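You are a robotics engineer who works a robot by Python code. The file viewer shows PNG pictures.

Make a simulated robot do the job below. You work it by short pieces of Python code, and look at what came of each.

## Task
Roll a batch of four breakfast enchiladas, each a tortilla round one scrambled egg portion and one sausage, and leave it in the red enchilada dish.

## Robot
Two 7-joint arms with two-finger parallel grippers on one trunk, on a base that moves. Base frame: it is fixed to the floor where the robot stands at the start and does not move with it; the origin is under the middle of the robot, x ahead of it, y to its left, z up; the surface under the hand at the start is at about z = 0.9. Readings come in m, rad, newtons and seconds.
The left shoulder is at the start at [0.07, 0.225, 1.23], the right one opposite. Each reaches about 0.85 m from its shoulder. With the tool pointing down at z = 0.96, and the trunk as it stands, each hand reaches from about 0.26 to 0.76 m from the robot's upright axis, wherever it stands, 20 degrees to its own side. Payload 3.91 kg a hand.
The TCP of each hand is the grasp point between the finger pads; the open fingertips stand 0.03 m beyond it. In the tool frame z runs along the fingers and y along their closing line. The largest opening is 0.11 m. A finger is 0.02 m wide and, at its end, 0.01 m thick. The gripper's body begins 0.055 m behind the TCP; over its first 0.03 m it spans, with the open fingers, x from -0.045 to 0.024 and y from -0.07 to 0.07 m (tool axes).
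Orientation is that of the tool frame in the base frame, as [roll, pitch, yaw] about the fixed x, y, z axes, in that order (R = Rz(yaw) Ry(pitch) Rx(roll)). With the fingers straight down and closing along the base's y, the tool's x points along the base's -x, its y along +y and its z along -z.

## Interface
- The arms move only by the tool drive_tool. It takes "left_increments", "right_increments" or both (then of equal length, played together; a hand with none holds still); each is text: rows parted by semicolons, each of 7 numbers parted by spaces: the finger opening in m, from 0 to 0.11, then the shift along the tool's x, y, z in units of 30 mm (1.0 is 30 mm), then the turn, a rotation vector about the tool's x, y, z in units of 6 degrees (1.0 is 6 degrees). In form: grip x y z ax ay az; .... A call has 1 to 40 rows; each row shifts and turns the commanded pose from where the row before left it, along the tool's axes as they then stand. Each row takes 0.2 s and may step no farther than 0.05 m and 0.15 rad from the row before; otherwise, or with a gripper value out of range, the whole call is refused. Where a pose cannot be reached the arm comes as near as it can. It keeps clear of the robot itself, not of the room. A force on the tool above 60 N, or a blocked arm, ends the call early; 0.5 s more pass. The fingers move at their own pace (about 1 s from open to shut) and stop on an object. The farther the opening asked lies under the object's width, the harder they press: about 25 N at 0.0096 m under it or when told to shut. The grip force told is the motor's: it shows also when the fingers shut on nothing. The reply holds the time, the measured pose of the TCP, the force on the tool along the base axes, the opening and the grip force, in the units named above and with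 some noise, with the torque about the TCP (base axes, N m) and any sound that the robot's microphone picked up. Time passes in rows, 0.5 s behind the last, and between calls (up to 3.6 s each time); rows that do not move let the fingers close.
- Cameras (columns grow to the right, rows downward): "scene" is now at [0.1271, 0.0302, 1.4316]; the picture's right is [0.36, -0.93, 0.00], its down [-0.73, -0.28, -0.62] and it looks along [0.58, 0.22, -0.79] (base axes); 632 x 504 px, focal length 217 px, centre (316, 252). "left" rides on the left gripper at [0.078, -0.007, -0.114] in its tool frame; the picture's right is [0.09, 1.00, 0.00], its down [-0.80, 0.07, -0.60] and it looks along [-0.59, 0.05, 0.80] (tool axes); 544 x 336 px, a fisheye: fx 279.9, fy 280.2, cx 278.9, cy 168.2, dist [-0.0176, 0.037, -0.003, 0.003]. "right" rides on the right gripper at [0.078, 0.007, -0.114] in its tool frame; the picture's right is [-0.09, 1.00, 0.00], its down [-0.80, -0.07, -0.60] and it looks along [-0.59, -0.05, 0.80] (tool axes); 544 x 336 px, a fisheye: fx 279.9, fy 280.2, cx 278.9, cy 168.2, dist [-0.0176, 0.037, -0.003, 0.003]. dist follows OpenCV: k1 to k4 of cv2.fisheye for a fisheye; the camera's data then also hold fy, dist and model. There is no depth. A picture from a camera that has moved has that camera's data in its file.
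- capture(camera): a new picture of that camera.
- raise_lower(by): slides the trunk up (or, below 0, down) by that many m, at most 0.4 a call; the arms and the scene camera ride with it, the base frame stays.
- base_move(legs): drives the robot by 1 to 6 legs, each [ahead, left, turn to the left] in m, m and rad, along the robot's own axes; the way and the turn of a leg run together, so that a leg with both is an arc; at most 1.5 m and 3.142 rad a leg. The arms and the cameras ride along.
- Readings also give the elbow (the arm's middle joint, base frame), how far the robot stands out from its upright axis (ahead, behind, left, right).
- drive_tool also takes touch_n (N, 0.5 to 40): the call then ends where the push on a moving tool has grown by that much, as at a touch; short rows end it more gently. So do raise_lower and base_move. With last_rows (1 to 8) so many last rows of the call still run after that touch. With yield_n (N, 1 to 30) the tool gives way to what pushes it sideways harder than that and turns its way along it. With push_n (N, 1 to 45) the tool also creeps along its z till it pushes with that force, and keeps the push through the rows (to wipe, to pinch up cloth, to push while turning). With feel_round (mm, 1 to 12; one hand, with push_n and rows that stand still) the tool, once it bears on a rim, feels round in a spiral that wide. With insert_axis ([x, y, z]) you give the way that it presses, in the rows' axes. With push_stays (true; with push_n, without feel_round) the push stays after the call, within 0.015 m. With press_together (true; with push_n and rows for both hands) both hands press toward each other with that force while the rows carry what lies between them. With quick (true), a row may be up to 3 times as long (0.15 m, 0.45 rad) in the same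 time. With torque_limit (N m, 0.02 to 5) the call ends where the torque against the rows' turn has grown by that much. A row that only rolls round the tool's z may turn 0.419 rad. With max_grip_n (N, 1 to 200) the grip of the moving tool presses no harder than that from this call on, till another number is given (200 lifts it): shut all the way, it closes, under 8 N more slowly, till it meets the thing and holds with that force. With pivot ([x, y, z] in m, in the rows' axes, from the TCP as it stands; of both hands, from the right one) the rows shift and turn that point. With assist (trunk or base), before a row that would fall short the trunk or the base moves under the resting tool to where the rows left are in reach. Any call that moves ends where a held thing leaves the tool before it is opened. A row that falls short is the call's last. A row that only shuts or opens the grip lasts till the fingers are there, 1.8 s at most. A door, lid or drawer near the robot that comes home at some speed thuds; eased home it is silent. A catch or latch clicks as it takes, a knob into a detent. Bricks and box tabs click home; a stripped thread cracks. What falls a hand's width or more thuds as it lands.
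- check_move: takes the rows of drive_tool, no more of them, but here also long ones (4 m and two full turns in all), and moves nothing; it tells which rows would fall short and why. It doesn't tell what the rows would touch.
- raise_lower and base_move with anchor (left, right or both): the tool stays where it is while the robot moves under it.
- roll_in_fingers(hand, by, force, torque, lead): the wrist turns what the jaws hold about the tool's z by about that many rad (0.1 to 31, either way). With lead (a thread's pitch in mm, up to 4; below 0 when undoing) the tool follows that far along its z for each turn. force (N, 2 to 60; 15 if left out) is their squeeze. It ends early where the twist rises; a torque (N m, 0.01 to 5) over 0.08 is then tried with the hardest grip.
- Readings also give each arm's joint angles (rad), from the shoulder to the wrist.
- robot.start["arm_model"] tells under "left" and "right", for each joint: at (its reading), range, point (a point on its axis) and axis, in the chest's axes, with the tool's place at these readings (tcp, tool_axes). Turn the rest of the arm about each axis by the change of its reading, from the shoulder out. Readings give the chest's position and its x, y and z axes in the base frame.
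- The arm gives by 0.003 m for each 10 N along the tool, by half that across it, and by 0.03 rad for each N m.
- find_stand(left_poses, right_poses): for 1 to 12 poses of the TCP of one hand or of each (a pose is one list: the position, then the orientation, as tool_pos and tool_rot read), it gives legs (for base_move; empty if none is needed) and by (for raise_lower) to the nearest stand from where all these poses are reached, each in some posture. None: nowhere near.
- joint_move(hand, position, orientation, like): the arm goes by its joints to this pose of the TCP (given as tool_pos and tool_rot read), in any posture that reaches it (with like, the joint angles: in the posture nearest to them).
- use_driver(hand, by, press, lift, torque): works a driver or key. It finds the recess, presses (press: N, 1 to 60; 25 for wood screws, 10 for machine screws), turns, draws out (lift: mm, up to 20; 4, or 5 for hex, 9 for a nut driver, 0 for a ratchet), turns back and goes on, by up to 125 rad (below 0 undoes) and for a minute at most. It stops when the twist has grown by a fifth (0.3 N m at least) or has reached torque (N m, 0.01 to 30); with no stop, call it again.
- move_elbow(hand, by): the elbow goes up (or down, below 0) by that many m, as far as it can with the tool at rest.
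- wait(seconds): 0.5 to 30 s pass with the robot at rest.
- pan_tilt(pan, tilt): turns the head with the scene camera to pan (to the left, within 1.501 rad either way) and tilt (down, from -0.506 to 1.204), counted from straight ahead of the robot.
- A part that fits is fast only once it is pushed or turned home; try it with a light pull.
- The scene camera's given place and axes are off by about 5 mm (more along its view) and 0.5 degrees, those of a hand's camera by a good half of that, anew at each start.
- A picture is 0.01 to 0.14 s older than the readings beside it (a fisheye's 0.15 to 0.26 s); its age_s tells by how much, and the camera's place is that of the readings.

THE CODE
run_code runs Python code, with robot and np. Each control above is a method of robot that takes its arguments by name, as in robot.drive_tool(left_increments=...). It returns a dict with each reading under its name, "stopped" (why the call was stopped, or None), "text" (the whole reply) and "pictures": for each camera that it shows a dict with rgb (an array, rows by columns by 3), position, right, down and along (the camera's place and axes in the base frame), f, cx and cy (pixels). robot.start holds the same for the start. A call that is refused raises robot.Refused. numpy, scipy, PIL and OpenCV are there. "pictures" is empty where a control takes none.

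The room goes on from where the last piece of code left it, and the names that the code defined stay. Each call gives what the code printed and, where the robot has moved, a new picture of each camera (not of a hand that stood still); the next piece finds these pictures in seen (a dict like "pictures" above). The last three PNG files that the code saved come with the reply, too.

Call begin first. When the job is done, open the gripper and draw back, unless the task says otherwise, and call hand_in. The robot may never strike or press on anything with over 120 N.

Request:
begin()

```text
The code runs in /workdir/runs/start0.
clock: 0.0
left_tool_pos: [0.4747, 0.3905, 1.2061]
left_tool_rot: [-3.139, -0.002, 3.141]
left_force: [-0.3, 0.6, 0.0]
left_wrist_torque: [0.0, 0.04, 0.0]
left_gripper_width: 0.1097
left_gripper_force: 0.0
left_joint angles: [-0.344, 2.51, 0.361, 1.524, -1.44, 0.869, 1.932]
left_elbow: [0.1746, 0.397, 1.4544]
right_tool_pos: [0.3086, 0.0069, 1.2438]
right_tool_rot: [-3.14, -0.002, -3.141]
right_force: [-0.1, 0.2, 1.0]
right_wrist_torque: [0.02, -0.03, -0.03]
right_gripper_width: 0.1097
right_gripper_force: 0.0
right_joint angles: [2.686, 0.271, -1.723, 1.916, -1.295, 1.056, -2.995]
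right_elbow: [0.2022, -0.2847, 1.4928]
trunk travel left (down, up): [-0.725, 0.215]
robot x, y, heading: [-0.0009, -0.0014, -0.005]
stands out: [0.522, 0.265, 0.474, 0.342]
chest position: [0.0042, 0.0014, 1.2293]
chest axes: [[1.0, 0.0, -0.0032], [0.0, 1.0, -0.0014], [0.0032, 0.0014, 1.0]]
head pan, tilt: [0.37, 0.901]
at 0 s; pictures: scene, right, left
```

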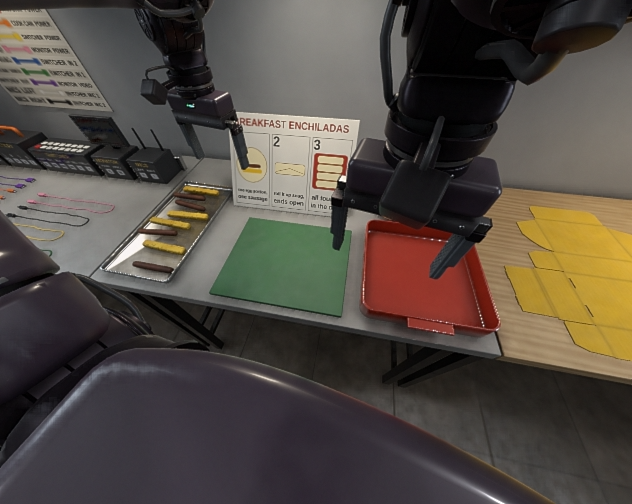

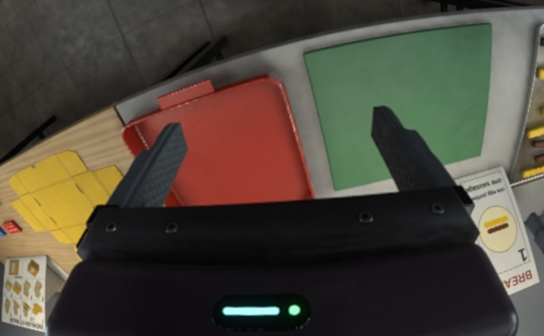

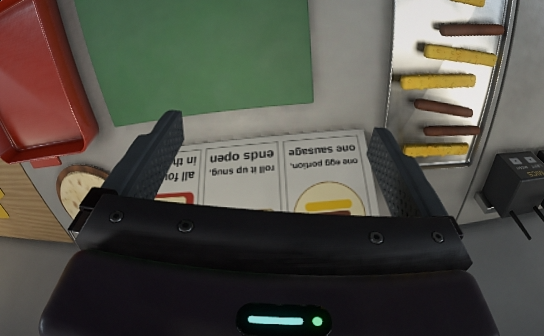

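```python
import numpy as np, cv2, os
from PIL import Image
print(robot.start.keys())
for k,v in robot.start.items():
    if k not in ('pictures','text'): print(k, v)
for c,p in robot.start['pictures'].items():
    print(c,{k:v for k,v in p.items() if k!='rgb'})
def save(rgb,name,scale=2,crop=None):
    im=Image.fromarray(rgb)
    if crop: im=im.crop(crop)
    im=im.resize((int(im.width*scale),int(im.height*scale)),Image.LANCZOS)
    im.save(name)
save(robot.start['pictures']['scene']['rgb'],'a.png',4,(80,100,380,330))
save(robot.start['pictures']['left']['rgb'][::-1,::-1].copy(),'b.png',2.5)
print(os.getcwd())
```

```text
dict_keys(['stopped', 'text', 'clock', 'left_tool_pos', 'left_tool_rot', 'left_force', 'left_wrist_torque', 'left_gripper_width', 'left_gripper_force', 'left_joint angles', 'left_elbow', 'right_tool_pos', 'right_tool_rot', 'right_force', 'right_wrist_torque', 'right_gripper_width', 'right_gripper_force', 'right_joint angles', 'right_elbow', 'trunk travel left (down, up)', 'robot x, y, heading', 'stands out', 'chest position', 'chest axes', 'head pan, tilt', 'pictures', 'arm_model'])
stopped None
clock 0.0
left_tool_pos [0.4747, 0.3905, 1.2061]
left_tool_rot [-3.139, -0.002, 3.141]
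left_force [-0.3, 0.6, 0.0]
left_wrist_torque [0.0, 0.04, 0.0]
left_gripper_width 0.1097
left_gripper_force 0.0
left_joint angles [-0.344, 2.51, 0.361, 1.524, -1.44, 0.869, 1.932]
left_elbow [0.1746, 0.397, 1.4544]
right_tool_pos [0.3086, 0.0069, 1.2438]
right_tool_rot [-3.14, -0.002, -3.141]
right_force [-0.1, 0.2, 1.0]
right_wrist_torque [0.02, -0.03, -0.03]
right_gripper_width 0.1097
right_gripper_force 0.0
right_joint angles [2.686, 0.271, -1.723, 1.916, -1.295, 1.056, -2.995]
right_elbow [0.2022, -0.2847, 1.4928]
trunk travel left (down, up) [-0.725, 0.215]
robot x, y, heading [-0.0009, -0.0014, -0.005]
stands out [0.522, 0.265, 0.474, 0.342]
chest position [0.0042, 0.0014, 1.2293]
chest axes [[1.0, 0.0, -0.0032], [0.0, 1.0, -0.0014], [0.0032, 0.0014, 1.0]]
head pan, tilt [0.37, 0.901]
arm_model {'left': {'at': [-0.34383, 2.50961, 0.36093, 1.52297, -1.43955, 0.869, 1.93156], 'range': [[-1.15192, 2.96706], [-0.40143, 2.56563], [-2.56563, 2.56563], [0.03491, 2.51327], [-1.46608, 1.46608], [-2.00713, 2.00713], [-3.00197, 3.00197]], 'point': [[0.066, 0.1533, 0.0006], [0.066, 0.2233, 0.0007], [0.0903, 0.2763, 0.0692], [0.1659, 0.3945, 0.2268], [0.4449, 0.3335, 0.2194], [0.4654, 0.3872, 0.1712], [0.4657, 0.3873, 0.1162]], 'axis': [[0.0, -1.0, -0.0014], [0.9426, 0.0005, -0.334], [-0.2695, -0.5897, -0.7614], [0.1482, 0.7558, -0.6378], [-0.2237, -0.6026, -0.7661], [-0.9356, 0.3529, -0.0044], [-0.0054, -0.0019, 1.0]], 'slides': [False, False, False, False, False, False, False], 'tcp': [0.4664, 0.3875, -0.0188], 'tool_axes': [[-1.0, 0.0, -0.0054], [0.0, 1.0, 0.0019], [0.0054, 0.0019, -1.0]]}, 'right': {'at': [2.68589, 0.27088, -1.72281, 1.91724, -1.29556, 1.05645, -2.99446], 'range': [[-1.15192, 2.96706], [-0.40143, 2.56563], [-2.56563, 2.56563], [0.03491, 2.51327], [-1.46608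, 1.46608], [-2.00713, 2.00713], [-3.00197, 3.00197]], 'point': [[0.066, -0.1567, 0.0002], [0.066, -0.2267, 0.0001], [0.1039, -0.2509, 0.078], [0.1975, -0.2883, 0.2634], [0.2338, -0.0056, 0.2434], [0.2986, 0.004, 0.2069], [0.2989, 0.0041, 0.1519]], 'axis': [[0.0, -1.0, -0.0014], [0.8994, 0.0006, -0.4372], [0.4213, -0.2687, 0.8662], [-0.8713, 0.1452, 0.4688], [0.4817, 0.0705, 0.8735], [-0.1466, 0.9892, 0.0009], [0.0056, 0.0018, -1.0]], 'slides': [False, False, False, False, False, False, False], 'tcp': [0.2997, 0.0043, 0.0169], 'tool_axes': [[-1.0, 0.0, -0.0056], [0.0, 1.0, 0.0018], [0.0056, 0.0018, -1.0]]}}
scene {'position': array([0.1271, 0.0302, 1.4316]), 'right': array([ 3.623e-01, -9.321e-01,  1.000e-04]), 'down': array([-0.732 , -0.2846, -0.6191]), 'along': array([ 0.5771,  0.2242, -0.7853]), 'f': 217.2, 'cx': 316.0, 'cy': 252.0, 'age_s': 0.094}
right {'position': array([0.2309, 0.0151, 1.3579]), 'right': array([8.620e-02, 9.963e-01, 1.000e-04]), 'down': array([ 0.8024, -0.0694,  0.5928]), 'along': array([ 0.5905, -0.051 , -0.8054]), 'f': 279.9, 'cx': 278.9, 'cy': 168.2, 'fy': 280.2, 'dist': array([-0.0176,  0.037 , -0.003 ,  0.003 ]), 'model': 'fisheye', 'age_s': 0.209}
left {'position': array([0.3953, 0.3847, 1.3196]), 'right': array([-8.730e-02,  9.962e-01, -1.000e-04]), 'down': array([0.8016, 0.0703, 0.5937]), 'along': array([ 0.5915,  0.0517, -0.8047]), 'f': 279.9, 'cx': 278.9, 'cy': 168.2, 'fy': 280.2, 'dist': array([-0.0176,  0.037 , -0.003 ,  0.003 ]), 'model': 'fisheye', 'age_s': 0.229}
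/workdir/runs/start0
at 0 s; pictures: a.png, b.png
```

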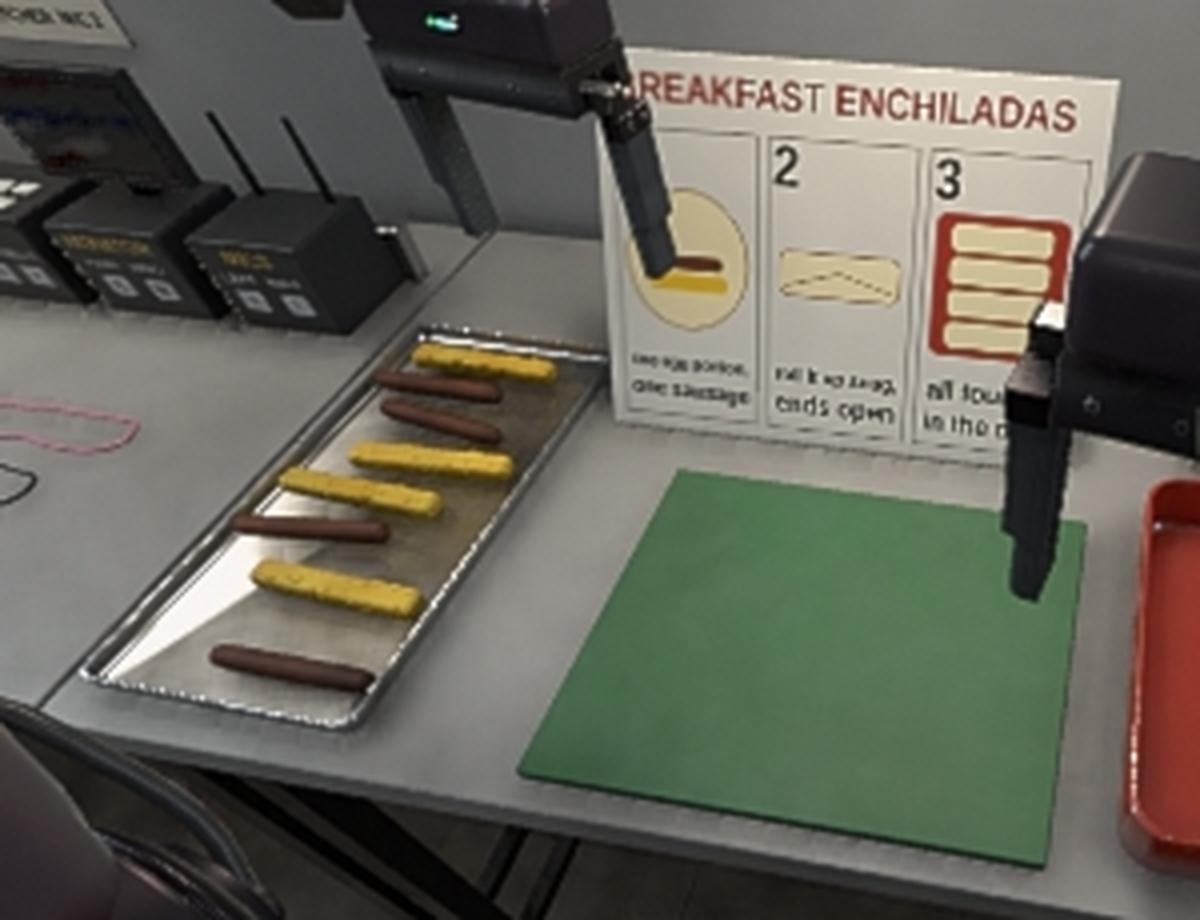

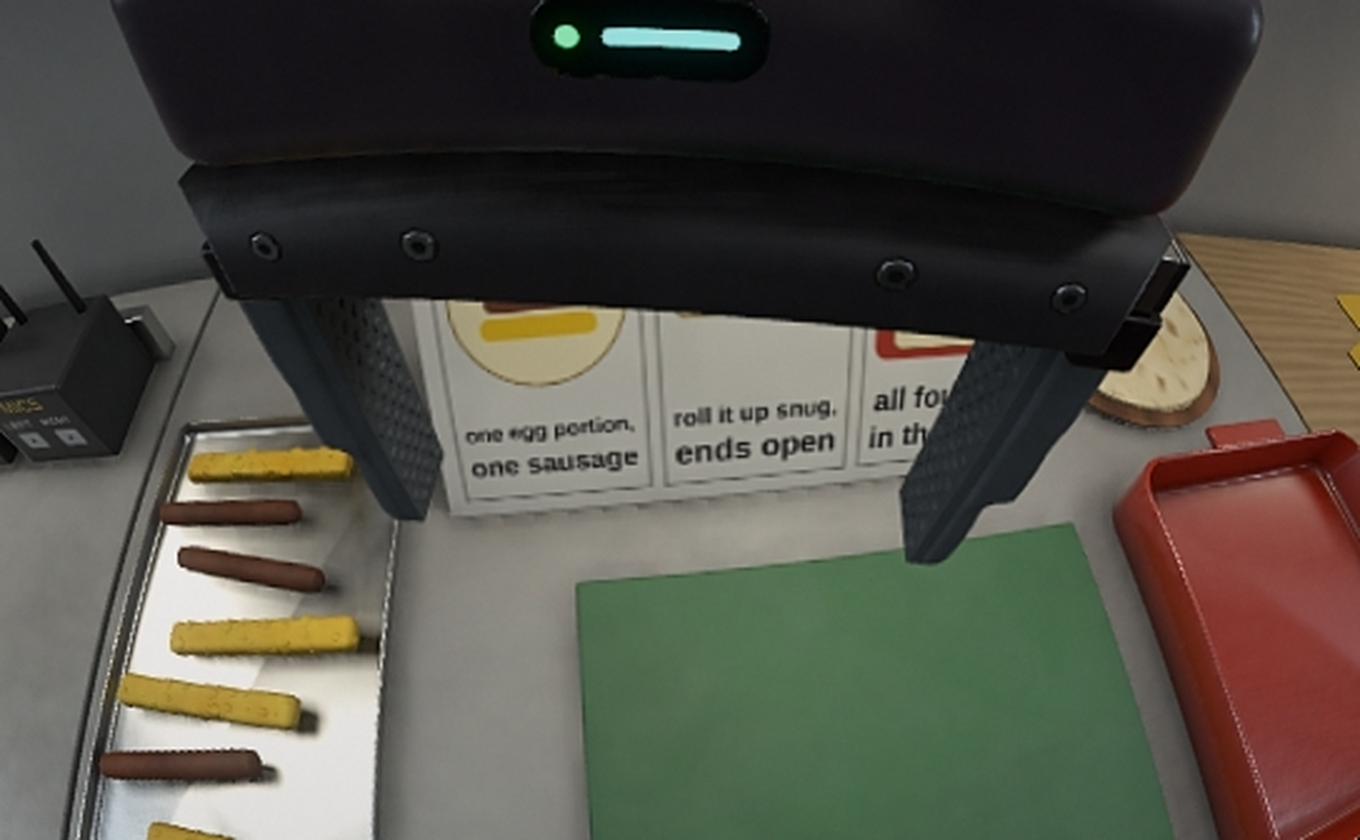

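```python
from scipy.spatial.transform import Rotation as Rot, Slerp
S={'last':robot.start}
G={'left':0.11,'right':0.11}
def upd(r):
    if 'left_tool_pos' in r or 'right_tool_pos' in r:
        d=dict(S['last']); d.update(r); S['last']=d
    return r
def pose(h):
    r=S['last']; return np.array(r[h+'_tool_pos'],float), Rot.from_euler('xyz',r[h+'_tool_rot'])
def rep(r=None,hs=('left','right')):
    r=r or S['last']
    if r.get('stopped'): print('STOPPED',r['stopped'])
    for h in hs:
        if h+'_tool_pos' in r:
            R=Rot.from_euler('xyz',r[h+'_tool_rot']).as_matrix()
            print(h,'p',r[h+'_tool_pos'],'z',R[:,2].round(2),'y',R[:,1].round(2),'F',r[h+'_force'],'w',r[h+'_gripper_width'],'gf',r[h+'_gripper_force'],'t',r['clock'])
    for k in r:
        if 'sound' in k or 'heard' in k: print(k,r[k])
R0=Rot.from_matrix(np.array([[-1,0,0],[0,1,0],[0,0,-1.]]))
def Rdown(yaw_deg=0): return Rot.from_euler('z',yaw_deg,degrees=True)*R0
def Rzy(z,y):
    z=np.array(z,float);z/=np.linalg.norm(z);y=np.array(y,float);y-=z*(y@z);y/=np.linalg.norm(y)
    return Rot.from_matrix(np.c_[np.cross(y,z),y,z])
def dense(p,R,wps,step=0.03,ang=0.12):
    out=[]
    for (p1,R1,g) in wps:
        p1=p if p1 is None else np.array(p1,float); R1=R if R1 is None else R1
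        n=int(max(1,np.ceil(np.linalg.norm(p1-p)/step),np.ceil((R.inv()*R1).magnitude()/ang)))
        rv=(R.inv()*R1).as_rotvec()
        for i in range(1,n+1):
            out.append((p+(p1-p)*i/n, R*Rot.from_rotvec(rv*i/n), g))
        p,R=p1,R1
    return out
def torows(p,R,seq):
    rows=[]
    for (p1,R1,g) in seq:
        d=R.inv().apply(p1-p)/0.03; a=np.degrees((R.inv()*R1).as_rotvec())/6
        rows.append(' '.join('%.5f'%v for v in [g,*d,*a])); p,R=p1,R1
    return rows
def path(h,wps,step=0.03,ang=0.12,check=False,quiet=False,**kw):
    p,R=pose(h)
    wps=[(w[0],w[1],(w[2] if len(w)>2 and w[2] is not None else G[h])) for w in wps]
    seq=dense(p,R,wps,step,ang); rows=torows(p,R,seq)
    if check:
        r=robot.check_move(**{h+'_increments':';'.join(rows[:40])}); print(r['text']); return r
    for i in range(0,len(rows),40):
        r=upd(robot.drive_tool(**{h+'_increments':';'.join(rows[i:i+40])},**kw))
        G[h]=seq[min(i+39,len(seq)-1)][2]
        if r['stopped']: break
    if not quiet: rep(r,(h,))
    return r
def go(h,p=None,R=None,g=None,**kw): return path(h,[(p,R,g)],**kw)
def grip(h,g,n=1,**kw):
    G[h]=g
    r=upd(robot.drive_tool(**{h+'_increments':';'.join(['%.4f 0 0 0 0 0 0'%g]*n)},**kw)); rep(r,(h,)); return r
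def cap(c):
    r=robot.capture(camera=c); return r['pictures'][c]
def proj(pic,P):
    P=np.asarray(P,float); d=P-pic['position']
    x=d@pic['right'];y=d@pic['down'];z=d@pic['along']
    if pic.get('model')=='fisheye':
        r=np.hypot(x,y)+1e-12; th=np.arctan2(r,z); k=pic['dist']
        td=th*(1+k[0]*th**2+k[1]*th**4+k[2]*th**6+k[3]*th**8)
        return np.stack([pic['cx']+pic['f']*td*x/r, pic['cy']+pic['fy']*td*y/r],-1)
    z=np.where(z>1e-3,z,1e-3)
    return np.stack([pic['cx']+pic['f']*x/z,pic['cy']+pic['f']*y/z],-1)
def ray(pic,u,v):
    x=(u-pic['cx'])/pic['f']; y=(v-pic['cy'])/pic.get('fy',pic['f'])
    if pic.get('model')=='fisheye':
        td=np.hypot(x,y)+1e-12; th=td;k=pic['dist']
        for _ in range(20): th=td/(1+k[0]*th**2+k[1]*th**4+k[2]*th**6+k[3]*th**8)
        x,y,z=np.sin(th)*x/td,np.sin(th)*y/td,np.cos(th)
    else: z=1
    d=x*pic['right']+y*pic['down']+z*pic['along']; return d/np.linalg.norm(d)
def hit(pic,u,v,z):
    d=ray(pic,u,v); return pic['position']+d*(z-pic['position'][2])/d[2]
def tri(obs):
    A=np.zeros((3,3));b=np.zeros(3)
    for pic,u,v in obs:
        d=ray(pic,u,v);M=np.eye(3)-np.outer(d,d);A+=M;b+=M@pic['position']
    P=np.linalg.solve(A,b)
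    return P,[np.round(proj(pic,P)-[u,v],1) for pic,u,v in obs]
def ortho(pic,xr,yr,z,name=None,res=0.0005,grid=0.05):
    xs=np.arange(xr[1],xr[0],-res); ys=np.arange(yr[1],yr[0],-res)
    X,Y=np.meshgrid(xs,ys,indexing='ij'); uv=proj(pic,np.stack([X,Y,np.full_like(X,z)],-1)).astype(np.float32)
    im=cv2.remap(pic['rgb'],uv[...,0],uv[...,1],cv2.INTER_CUBIC)
    if name:
        o=im.copy()
        for x in np.arange(np.ceil(xr[0]/grid)*grid,xr[1],grid):
            i=int(round((xr[1]-x)/res)); ov=o.copy(); cv2.line(ov,(0,i),(o.shape[1],i),(0,255,255),1); o=cv2.addWeighted(ov,.3,o,.7,0); cv2.putText(o,'%.2f'%x,(2,i-2),0,0.45,(0,255,255),1)
        for y in np.arange(np.ceil(yr[0]/grid)*grid,yr[1],grid):
            j=int(round((yr[1]-y)/res)); ov=o.copy(); cv2.line(ov,(j,0),(j,o.shape[0]),(0,255,255),1); o=cv2.addWeighted(ov,.3,o,.7,0); cv2.putText(o,'%.2f'%y,(j+2,12),0,0.45,(0,255,255),1)
        Image.fromarray(o).save(name)
    return im
ortho(robot.start['pictures']['scene'],(0.2,0.95),(-0.35,0.8),0.9,'a.png',res=0.001,grid=0.1)
go('right',[0.36,-0.25,1.25],Rdown(0),check=True)
```

```text
right hand would fall short: row 3, 4, 5, 6, 7, 8, 9 (row 3: joint 1, 7 at its end (1 is at the shoulder); short by 0.025 m and 0.0 rad; another posture of the arm reaches the last pose; with assist the robot looks for a place from which the rows are in reach)
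at 0 s; pictures: scene, a.png
```

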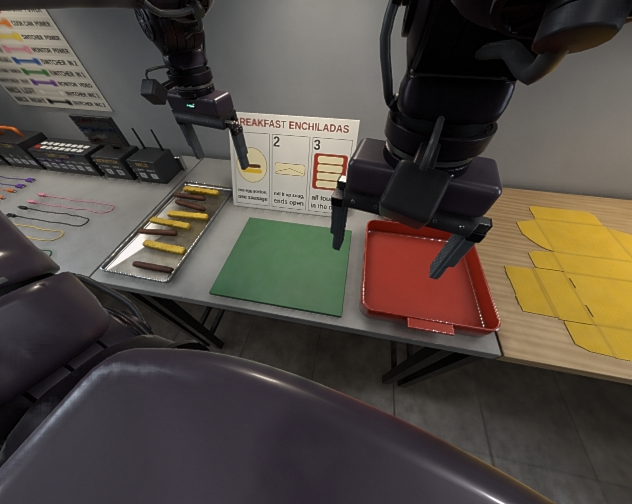

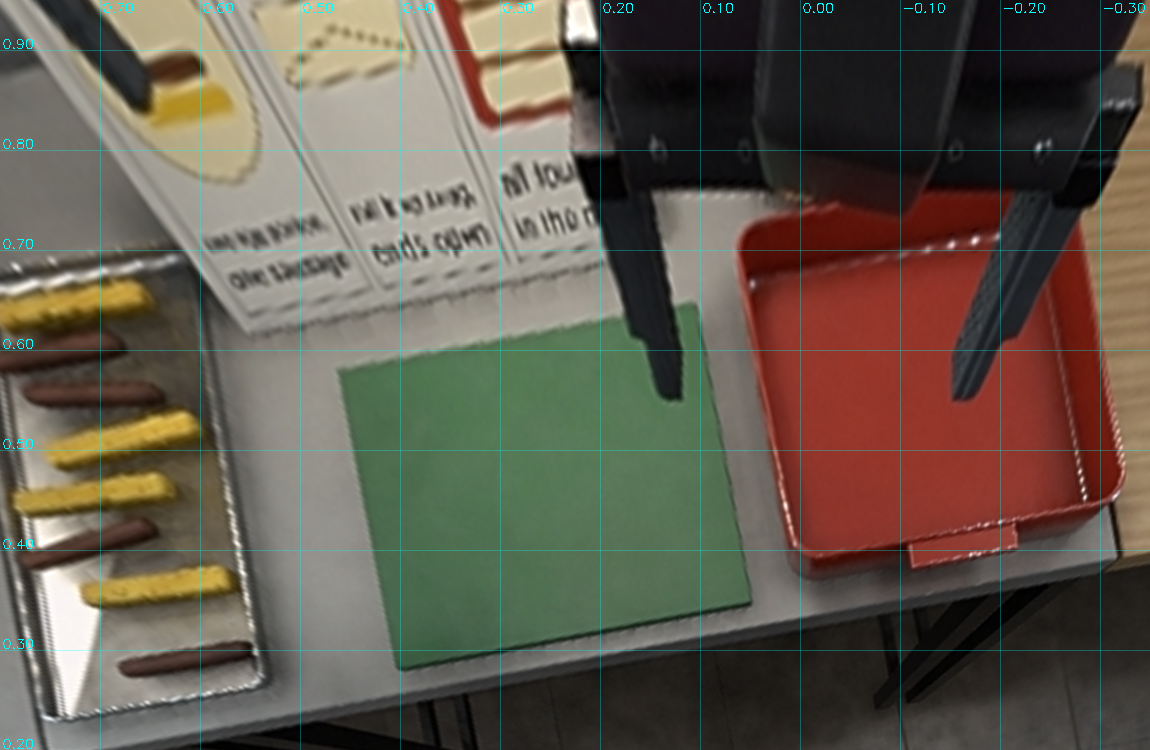

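```python
from scipy.optimize import least_squares
AM=robot.start['arm_model']
def rotm(ax,a):
    K=np.array([[0,-ax[2],ax[1]],[ax[2],0,-ax[0]],[-ax[1],ax[0],0]]); return np.eye(3)+np.sin(a)*K+(1-np.cos(a))*K@K
AMn={h:dict(at=np.array(m['at']),rng=np.array(m['range']),pt=np.array(m['point']),ax=np.array([np.array(a)/np.linalg.norm(a) for a in m['axis']]),tcp=np.array(m['tcp']),R=Rot.from_matrix(np.array(m['tool_axes']).T).as_matrix()) for h,m in AM.items()}
def fk(h,q,chest=None):
    m=AMn[h]; R=np.eye(3); t=np.zeros(3); pts=[]
    for i in range(7):
        pts.append(R@m['pt'][i]+t)
        Ri=rotm(m['ax'][i],q[i]-m['at'][i]); ti=m['pt'][i]-Ri@m['pt'][i]
        t=R@ti+t; R=R@Ri
    if chest is None: cp=np.array(S['last']['chest position']); C=np.array(S['last']['chest axes']).T
    else: cp,C=chest
    return C@(R@m['tcp']+t)+cp, C@R@m['R'], np.array(pts)@C.T+cp
def ik(h,p,R,q0,chest=None,w=0.02):
    m=AMn[h]; mid=m['rng'].mean(1); half=(m['rng'][:,1]-m['rng'][:,0])/2; Rm=R.as_matrix()
    def f(q):
        pp,RR,_=fk(h,q,chest)
        return np.r_[(pp-p)*10,Rot.from_matrix(RR@Rm.T).as_rotvec()*2,w*((q-mid)/half)**3]
    s=least_squares(f,np.clip(q0,m['rng'][:,0]+1e-3,m['rng'][:,1]-1e-3),bounds=(m['rng'][:,0],m['rng'][:,1]),max_nfev=60)
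    return s.x,np.linalg.norm(s.fun[:6])
def iks(h,p,R,n=12,chest=None,show=True):
    m=AMn[h]; rs=np.random.RandomState(0); out=[]
    for i in range(n):
        q,e=ik(h,np.array(p),R,rs.uniform(m['rng'][:,0],m['rng'][:,1]),chest)
        if e<0.01 and not any(np.abs(q-o).max()<0.2 for o in out): out.append(q)
    if show:
        for q in out: print(h,q.round(2),'margin',np.minimum(q-m['rng'][:,0],m['rng'][:,1]-q).min().round(2),'elbow',fk(h,q,chest)[2][3].round(2))
    return out
print(fk('right',robot.start['right_joint angles'])[:2])
import time;t=time.time()
iks('right',[0.40,-0.3,1.25],Rdown(0)); print(time.time()-t)
iks('right',[0.55,0.0,0.95],Rdown(10));
iks('left',[0.45,0.25,0.95],Rdown(10));
```

```text
(array([0.3042898 , 0.00598541, 1.24558912]), array([[-1.00000046e+00, -2.26327255e-04,  3.04581629e-03],
       [-2.25196481e-04,  9.99999258e-01,  1.84203605e-03],
       [-3.04623093e-03,  1.84135098e-03, -9.99999765e-01]]))
3.757765531539917
at 0 s; pictures: none, as the robot has not moved
```

```python
for h,p in (('right',[0.40,-0.3,1.25]),('left',[0.45,0.25,0.95])):
    m=AMn[h]; rs=np.random.RandomState(0)
    for i in range(6):
        q,e=ik(h,np.array(p),Rdown(0),rs.uniform(m['rng'][:,0],m['rng'][:,1]) if i else m['at']); print(h,q.round(2),e)
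```

```text
right [ 2.97  0.79 -2.27  2.26 -1.38  0.65 -3.  ] 1.464166820206439
right [-0.28  2.57  0.05  1.52  1.47  2.01 -1.66] 0.6647477566020382
right [ 2.54  0.81 -2.57  1.43  1.47  2.01 -1.4 ] 1.2986374053626044
right [-1.15 -0.4  -2.57  2.51  0.29  1.67  3.  ] 3.5990047519151993
right [ 1.85  0.42 -0.37  0.03  1.47 -2.01  3.  ] 4.166105321527355
right [ 2.97  0.79 -2.27  2.26 -1.38  0.65 -3.  ] 1.464166815729871
left [-0.93  2.39  0.66  1.94 -1.01  0.27  2.63] 0.0003958942229929553
left [-1.15  2.57  0.26  1.1   1.47  1.93 -1.81] 1.7730037864435064
left [ 1.51  0.4  -2.57  0.57  1.47  2.01 -1.79] 1.503203000268686
left [ 2.32 -0.32  2.57  2.07  0.79  0.25  3.  ] 0.6136331666063868
left [ 2.32 -0.32  2.57  2.07  0.79  0.25  3.  ] 0.6136331691821721
left [ 2.31  0.42 -2.57  2.11 -0.91  0.15 -3.  ] 0.8518880726851285
at 0 s; pictures: none, as the robot has not moved
```

```python
def fkJ(h,q,chest):
    m=AMn[h]; R=np.eye(3); t=np.zeros(3); pts=np.zeros((7,3)); axs=np.zeros((7,3))
    for i in range(7):
        pts[i]=R@m['pt'][i]+t; axs[i]=R@m['ax'][i]
        Ri=rotm(m['ax'][i],q[i]-m['at'][i]); t=R@(m['pt'][i]-Ri@m['pt'][i])+t; R=R@Ri
    cp,C=chest; p=R@m['tcp']+t
    J=np.r_[C@np.cross(axs,p-pts).T, C@axs.T]
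    return C@p+cp, C@R@m['R'], J
def curchest(): return np.array(S['last']['chest position']),np.array(S['last']['chest axes']).T
def logR(M):
    v=np.array([M[2,1]-M[1,2],M[0,2]-M[2,0],M[1,0]-M[0,1]])/2; s=np.linalg.norm(v); c=(np.trace(M)-1)/2
    if s<1e-6: return v if c>0 else Rot.from_matrix(M).as_rotvec()
    return v/s*np.arctan2(s,c)
def ik(h,p,R,q0,chest=None,it=60,cen=0.15):
    chest=chest or curchest(); m=AMn[h]; lo,hi=m['rng'].T; mid=(lo+hi)/2; half=(hi-lo)/2; Rm=R.as_matrix(); q=np.clip(np.array(q0,float),lo,hi)
    W=np.array([1,1,1,.25,.25,.25])
    for k in range(it):
        pp,RR,J=fkJ(h,q,chest); e=np.r_[p-pp,logR(Rm@RR.T)]*W; J=J*W[:,None]
        for _ in range(2):
            Jp=J.T@np.linalg.inv(J@J.T+1e-4*np.eye(6)); dq=Jp@e
            if k<it-6: dq=dq-(np.eye(7)-Jp@J)@(cen*((q-mid)/half)**5/half)*3
            bad=((q<=lo+1e-6)&(dq<0))|((q>=hi-1e-6)&(dq>0))
            if not bad.any(): break
            J=J*(~bad)
        dq*=min(1,0.5/(np.abs(dq).max()+1e-9)); q=np.clip(q+dq,lo,hi)
    pp,RR,J=fkJ(h,q,chest)
    return q,np.linalg.norm(np.r_[p-pp,logR(Rm@RR.T)]*W)
def margin(h,q): m=AMn[h]; return np.minimum(q-m['rng'][:,0],m['rng'][:,1]-q).min()
def iks(h,p,R,n=30,chest=None,show=True):
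    m=AMn[h]; rs=np.random.RandomState(0); out=[]
    for i in range(n):
        q,e=ik(h,np.array(p),R,rs.uniform(m['rng'][:,0],m['rng'][:,1]),chest)
        if e<0.002 and not any(np.abs(q-o).max()<0.35 for o in out): out.append(q)
    out.sort(key=lambda q:-margin(h,q))
    if show:
        print(h,p)
        for q in out: print('  ',q.round(2),'margin',margin(h,q).round(2),'elbow',fk(h,q,chest)[2][3].round(2))
    return out
t=time.time()
iks('right',[0.40,-0.3,1.25],Rdown(0)); print(time.time()-t)
iks('right',[0.55,0.0,0.95],Rdown(10));
iks('right',[0.55,-0.2,1.1],Rdown(10));
iks('right',[0.55,0.0,0.95],Rdown(100));
iks('right',[0.55,0.0,0.95],Rdown(-80));
iks('left',[0.45,0.25,0.95],Rdown(10));
iks('left',[0.45,0.25,0.95],Rdown(100));
iks('left',[0.45,0.25,0.95],Rdown(-80));
```

```text
right [0.4, -0.3, 1.25]
   [ 2.96 -0.39  2.4   1.89  1.15  1.12 -2.77] margin 0.01 elbow [ 0.14 -0.12  1.51]
   [-0.1   2.55  0.47  1.84 -1.47  1.    2.2 ] margin 0.0 elbow [ 0.11 -0.39  1.48]
2.059882640838623
right [0.55, 0.0, 0.95]
   [ 1.81  0.01 -2.05  1.16 -1.22  0.4   2.56] margin 0.24 elbow [ 0.36 -0.21  1.29]
right [0.55, -0.2, 1.1]
   [ 2.29  0.43 -2.31  1.46 -1.26  0.68  2.29] margin 0.21 elbow [ 0.29 -0.34  1.4 ]
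right [0.55, 0.0, 0.95]
   [ 1.85 -0.01 -2.13  1.19 -1.14  0.47  1.04] margin 0.32 elbow [ 0.36 -0.21  1.3 ]
right [0.55, 0.0, 0.95]
   [ 1.88 -0.02 -2.17  1.2  -1.11  0.5  -2.08] margin 0.36 elbow [ 0.36 -0.2   1.31]
left [0.45, 0.25, 0.95]
   [ 1.95  0.9  -2.11  1.9  -1.27  0.14  2.71] margin 0.19 elbow [0.26 0.45 1.29]
   [-0.93  2.38  0.67  1.94 -1.02  0.27  2.8 ] margin 0.18 elbow [0.26 0.42 1.35]
left [0.45, 0.25, 0.95]
   [ 2.    0.88 -2.18  1.91 -1.23  0.17 -1.99] margin 0.23 elbow [0.26 0.45 1.3 ]
   [-0.9   2.42  0.61  1.95 -0.97  0.29 -1.89] margin 0.15 elbow [0.26 0.41 1.36]
left [0.45, 0.25, 0.95]
   [ 1.99  0.89 -2.16  1.91 -1.24  0.16  1.15] margin 0.22 elbow [0.26 0.45 1.3 ]
   [-0.9   2.41  0.62  1.95 -0.97  0.29  1.25] margin 0.15 elbow [0.26 0.42 1.36]
at 0 s; pictures: none, as the robot has not moved
```

```python
def jm(h,p,R,like=None):
    kw={} if like is None else dict(like=[float(v) for v in like])
    r=upd(robot.joint_move(hand=h,position=[float(v) for v in p],orientation=[float(v) for v in R.as_euler('xyz')],**kw)); rep(r,(h,)); print(r[h+'_joint angles']); return r
qs=iks('right',[0.55,-0.2,1.15],Rdown(10))
jm('right',[0.55,-0.2,1.15],Rdown(10),qs[0])
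upd(robot.pan_tilt(pan=0.1,tilt=0.85))
```

```text
right [0.55, -0.2, 1.15]
   [ 2.41  0.36 -2.39  1.41 -1.28  0.83  2.24] margin 0.17 elbow [ 0.27 -0.32  1.43]
   [ 2.48 -0.4   2.56  1.44  1.18  0.88 -2.54] margin 0.01 elbow [ 0.26 -0.12  1.44]
right p [0.5499, -0.1986, 1.1495] z [-0.01 -0.   -1.  ] y [-0.18  0.98  0.  ] F [-0.2, -0.5, -0.2] w 0.1097 gf 0.2 t 7.0
[2.391, 0.389, -2.339, 1.414, -1.332, 0.794, 2.217]
at 8 s; pictures: scene, right
```

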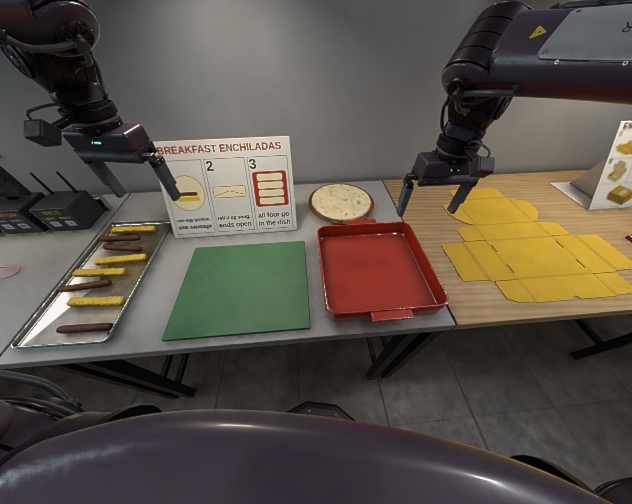

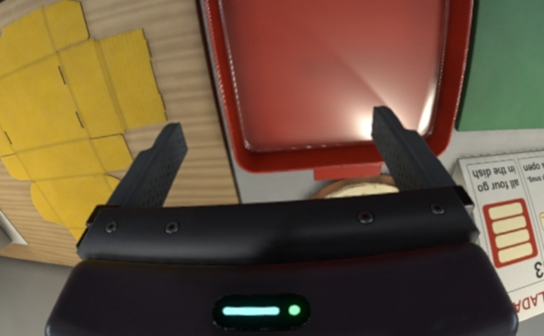

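```python
sc=seen['scene']
save(sc['rgb'],'a.png',5,(150,125,400,255))
ortho(sc,(0.2,1.1),(-0.4,0.85),0.9,'b.png',res=0.001,grid=0.1)
print(S['last']['text'])
```

```text
clock: 8.2
left_tool_pos: [0.4746, 0.3902, 1.206]
left_tool_rot: [-3.139, -0.002, 3.141]
left_force: [0.4, -0.9, 0.4]
left_wrist_torque: [-0.01, 0.0, -0.04]
left_gripper_width: 0.1097
left_gripper_force: 0.1
left_joint angles: [-0.34, 2.505, 0.36, 1.527, -1.44, 0.867, 1.932]
left_elbow: [0.1694, 0.4009, 1.4578]
right_tool_pos: [0.5513, -0.2014, 1.1486]
right_tool_rot: [3.141, -0.005, -2.963]
right_force: [0.6, 0.0, -0.9]
right_wrist_torque: [0.02, 0.01, 0.0]
right_gripper_width: 0.1097
right_gripper_force: 0.1
right_joint angles: [2.391, 0.391, -2.34, 1.415, -1.332, 0.792, 2.215]
right_elbow: [0.2734, -0.3257, 1.4297]
trunk travel left (down, up): [-0.725, 0.215]
robot x, y, heading: [-0.0009, -0.0014, -0.005]
stands out: [0.604, 0.265, 0.474, 0.406]
chest position: [0.0038, 0.0011, 1.2301]
chest axes: [[1.0, 0.0, -0.0042], [0.0, 1.0, -0.0008], [0.0042, 0.0008, 1.0]]
head pan, tilt: [0.101, 0.85]
at 8 s; pictures: a.png, b.png
```

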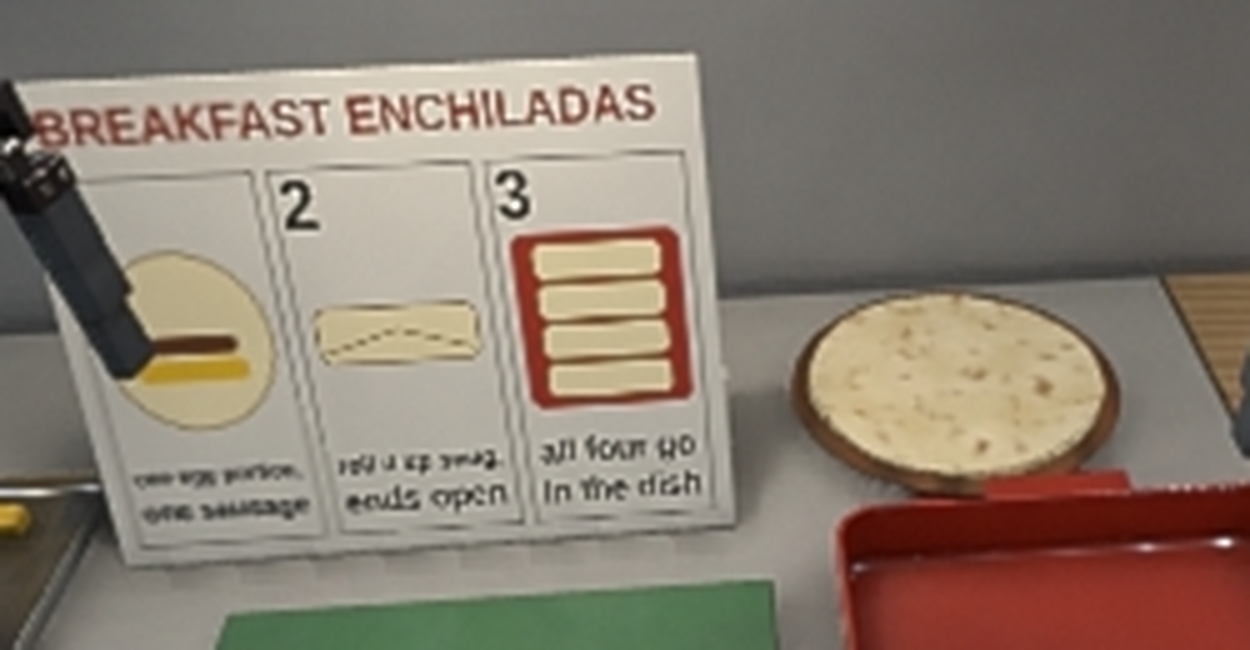

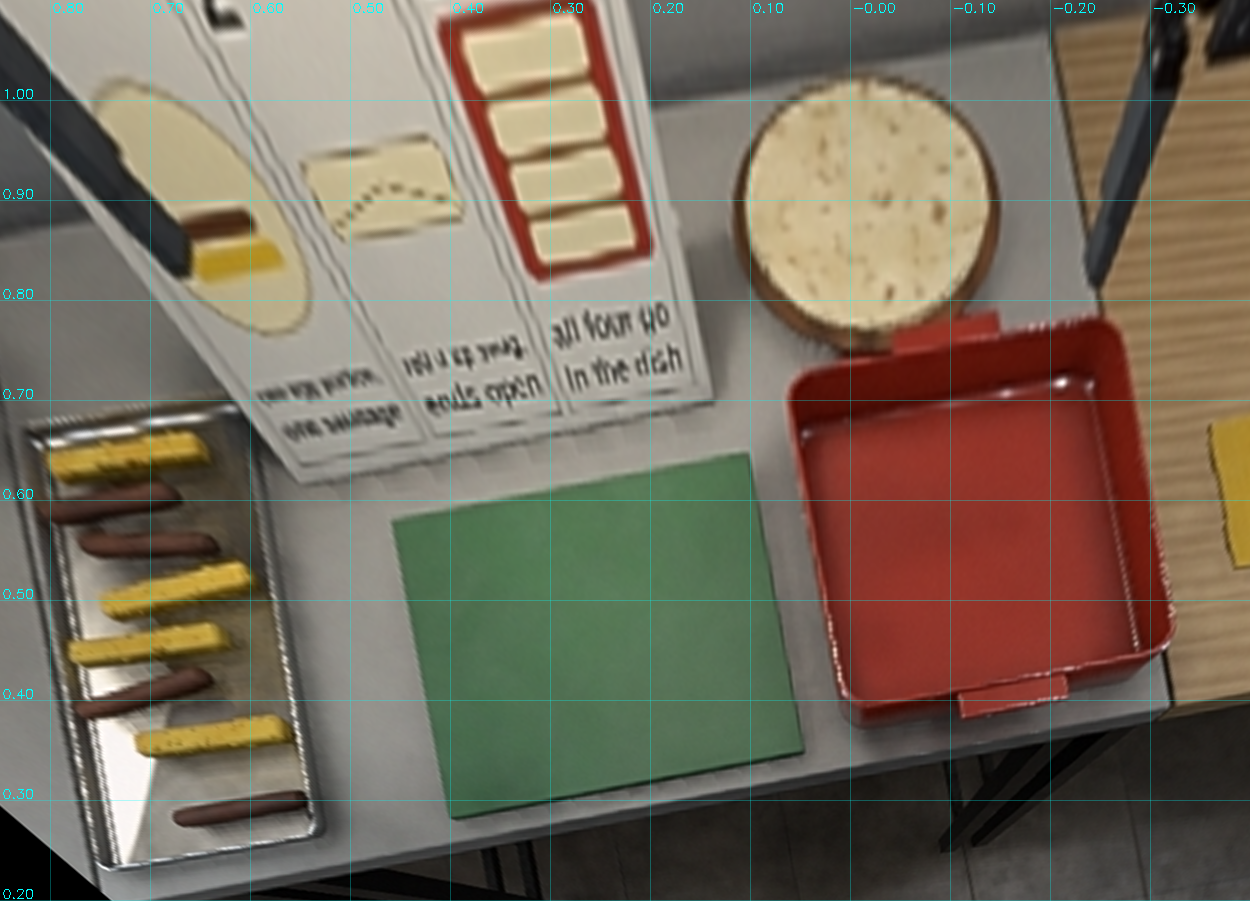

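```python
TH=np.radians(10.6); RT=Rot.from_euler('z',TH)
def W(u,v,z): return RT.apply([u,v,z])
def T(p): return RT.inv().apply(p)
def Rt(yaw=0,pitch=0,roll=0):
    # tool pointing down; pitch>0 leans fingertips forward (+u) ; yaw about vertical; roll about own z
    return RT*Rot.from_euler('z',yaw,degrees=True)*Rot.from_euler('y',-pitch,degrees=True)*R0*Rot.from_euler('z',roll,degrees=True)
print(Rt(0,30).as_matrix().round(2))
p=W(0.72,-0.18,1.06)
go('right',p,Rt(0,25),check=True)
print(robot.find_stand(right_poses=[list(W(0.80,-0.18,0.95))+list(Rt(0,0).as_euler('xyz'))])['text'])
```

```text
[[-0.85 -0.18  0.49]
 [-0.16  0.98  0.09]
 [-0.5   0.   -0.87]]
every row is in reach
legs: [[0.225, 0.15, 0.0]]
by: 0.0
at 8 s; pictures: scene
```

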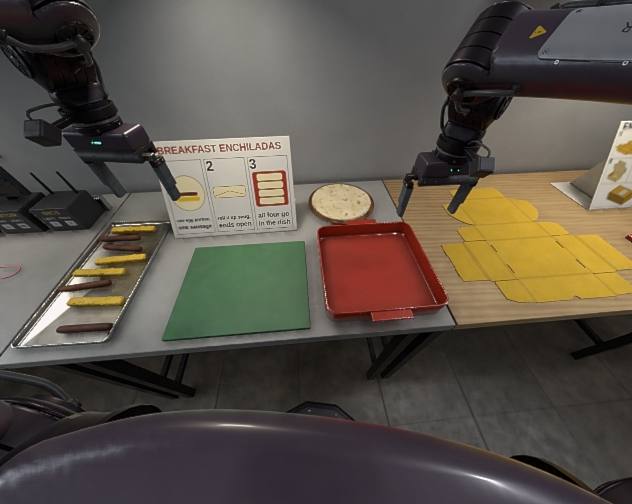

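```python
go('right',p,Rt(0,25))
pr1=cap('right')
save(pr1['rgb'][::-1,::-1].copy(),'a.png',2.5)
```

```text
right p [0.7411, -0.0422, 1.0624] z [ 0.42  0.08 -0.9 ] y [-0.18  0.98  0.  ] F [-0.5, 0.0, -0.6] w 0.1097 gf 0.0 t 10.5
at 11 s; pictures: scene, right, a.png
```

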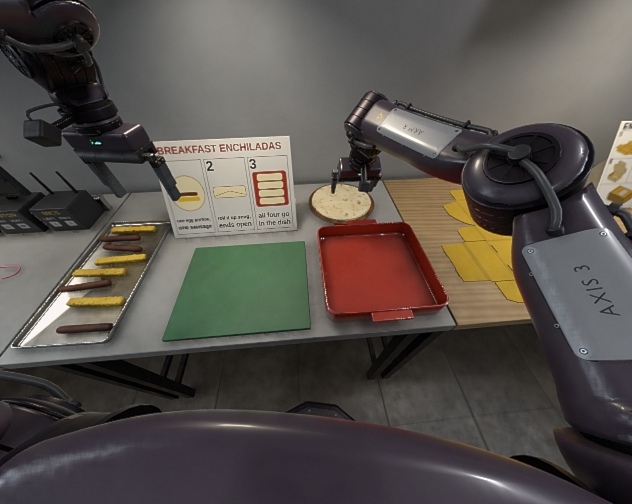

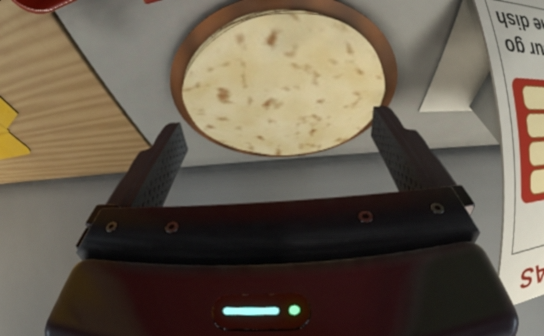

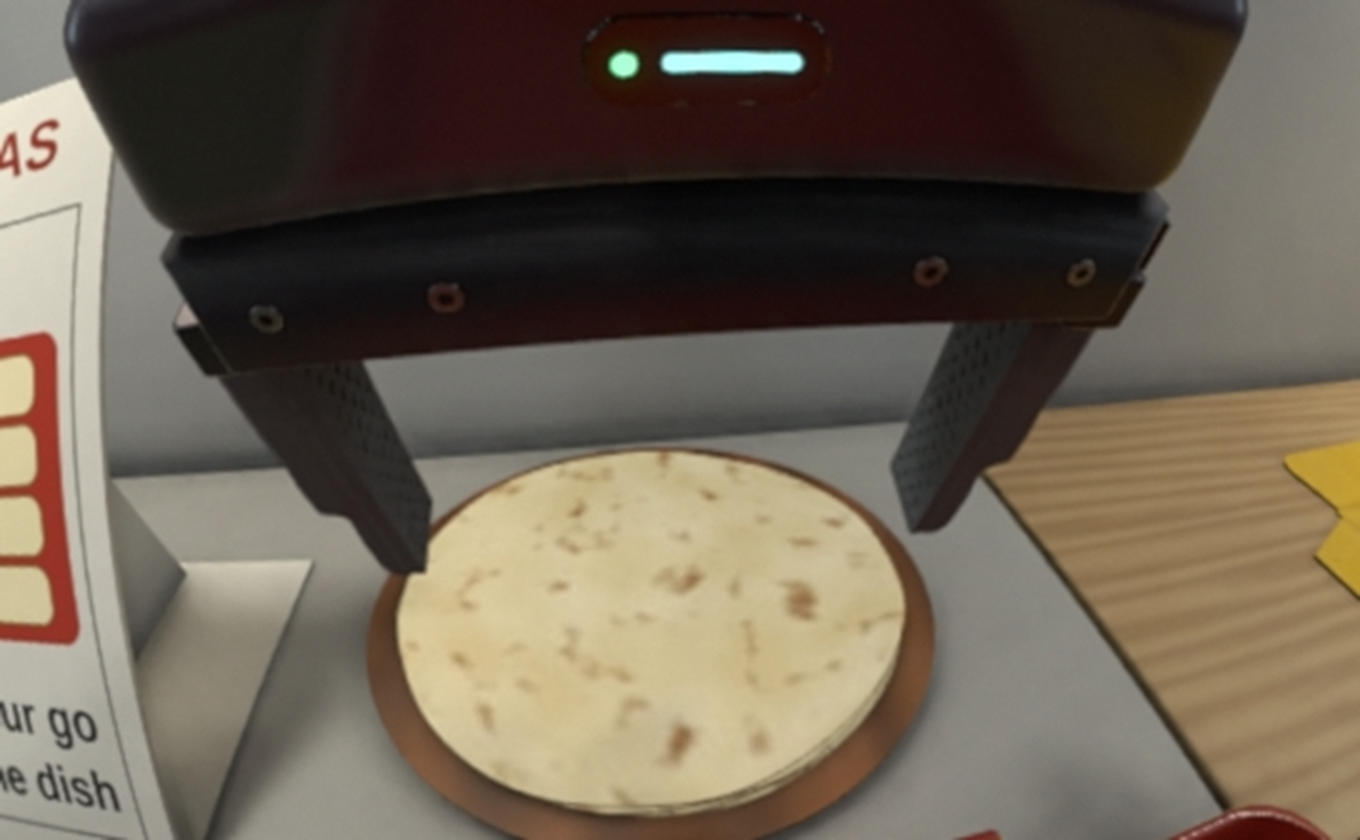

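```python
print(tri([(sc,358.4,201.8),(pr1,223.5,95.5)]), tri([(sc,346.2,214.2),(pr1,271.1,39.1)]))
r=go('left',[0.36,0.42,1.15],Rt(-125,15),check=True)
iks('left',[0.36,0.42,1.15],Rt(-125,15));
```

```text
(array([ 0.80861475, -0.08093764,  0.95747865]), [array([0.7, 0.1]), array([2.6, 0.2])]) (array([ 0.76490428, -0.04009597,  0.93049578]), [array([0.7, 0.4]), array([3.2, 1.5])])
every row is in reach
left [0.36, 0.42, 1.15]
   [ 2.67 -0.03  2.12  1.87  1.09  1.06  1.09] margin 0.3 elbow [0.22 0.23 1.49]
   [ 0.03  2.42 -0.15  1.86 -1.19  1.03 -0.07] margin 0.15 elbow [0.09 0.43 1.45]
at 11 s; pictures: scene
```

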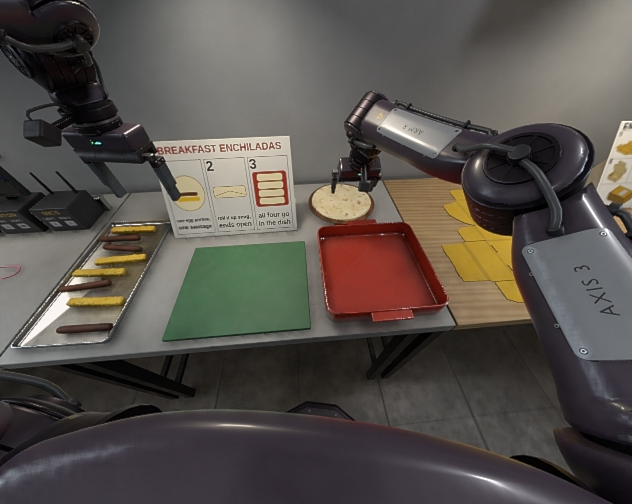

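```python
r=go('left',[0.30,0.42,1.12],Rt(-115,10))
pl=cap('left'); save(pl['rgb'][::-1,::-1].copy(),'a.png',2.5)
```

```text
left p [0.2978, 0.4198, 1.1211] z [-0.04 -0.17 -0.98] y [ 0.97 -0.25  0.  ] F [-0.2, 0.5, 0.5] w 0.1097 gf 0.1 t 14.8
at 15 s; pictures: scene, left, a.png
```

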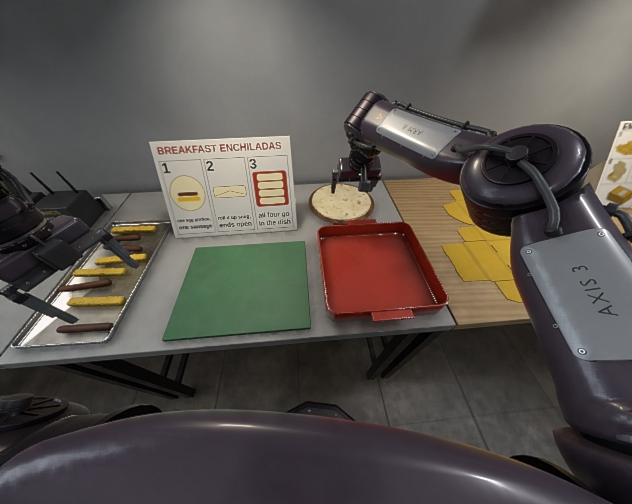

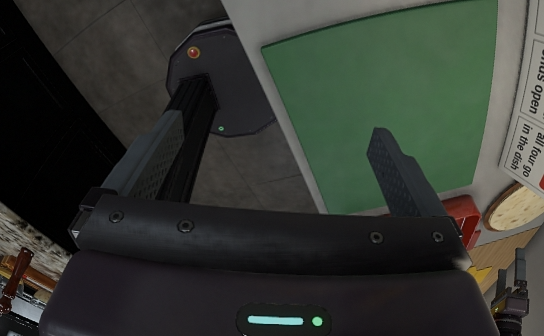

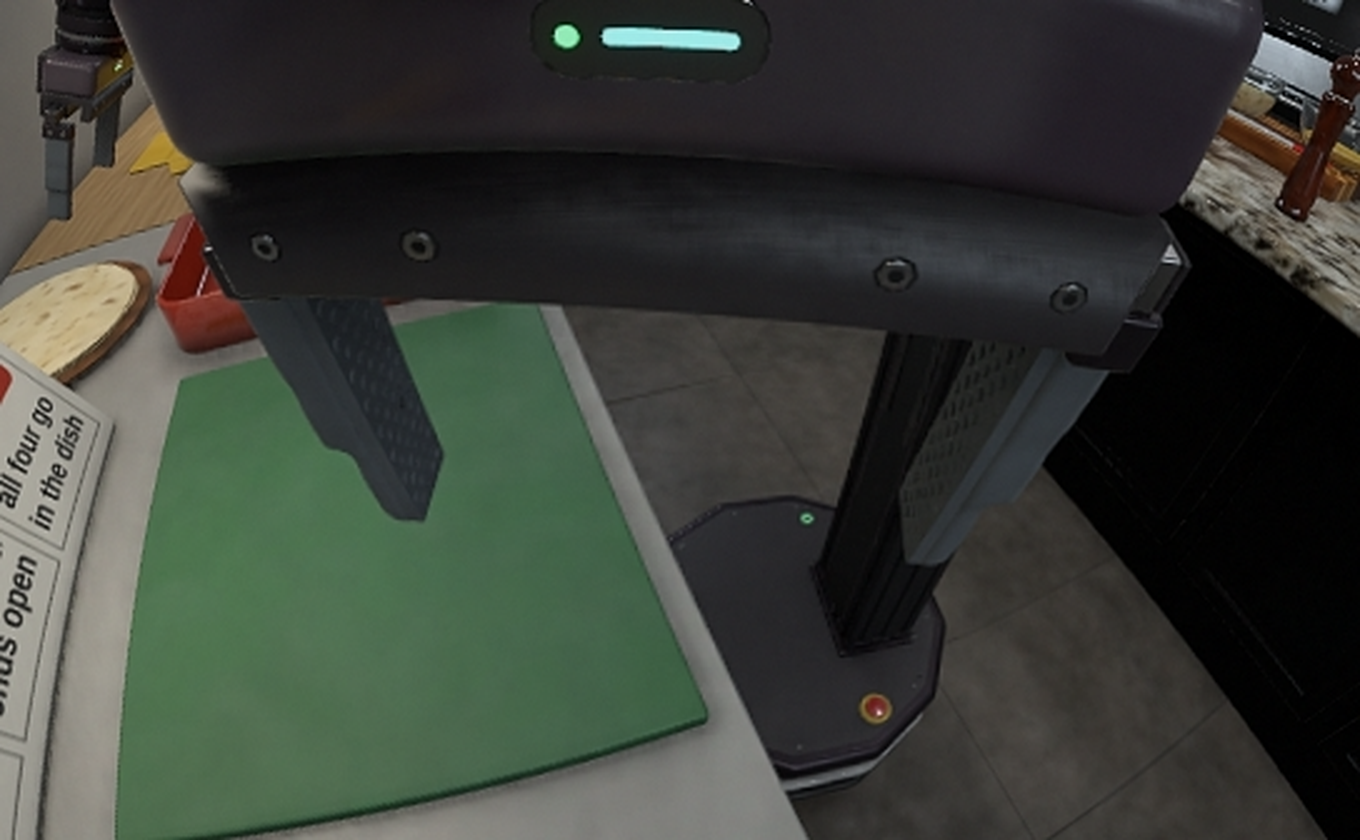

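```python
sc=seen['scene']
for uv in [(192,396),(184,394),(369,377),(381,375),(575,357)]:
    print(uv,T(hit(sc,*uv,0.0)).round(3))
save(sc['rgb'],'a.png',3,(60,320,460,440))
# mat corners
print(tri([(sc,163,339),(pl,260.7,47.5)]))
print(tri([(sc,195,249),(pl,498,-2)]))
print(tri([(sc,304.5,241.3),(pl,471.5,183.5)]))
```

```text
(192, 396) [0.382 0.654 0.   ]
(184, 394) [0.395 0.701 0.   ]
(369, 377) [ 0.391 -0.349  0.   ]
(381, 375) [ 0.396 -0.422  0.   ]
(575, 357) [ 0.392 -1.645  0.   ]
(array([0.2760879 , 0.39466196, 0.90774044]), [array([-2.3,  2.4]), array([5.4, 0.9])])
(array([0.56646484, 0.44914976, 0.91049474]), [array([ 0.1, -0.6]), array([-1.4, -0.4])])
(array([0.63040173, 0.09858544, 0.91464635]), [array([0. , 0.1]), array([0.2, 0.1])])
at 15 s; pictures: a.png
```

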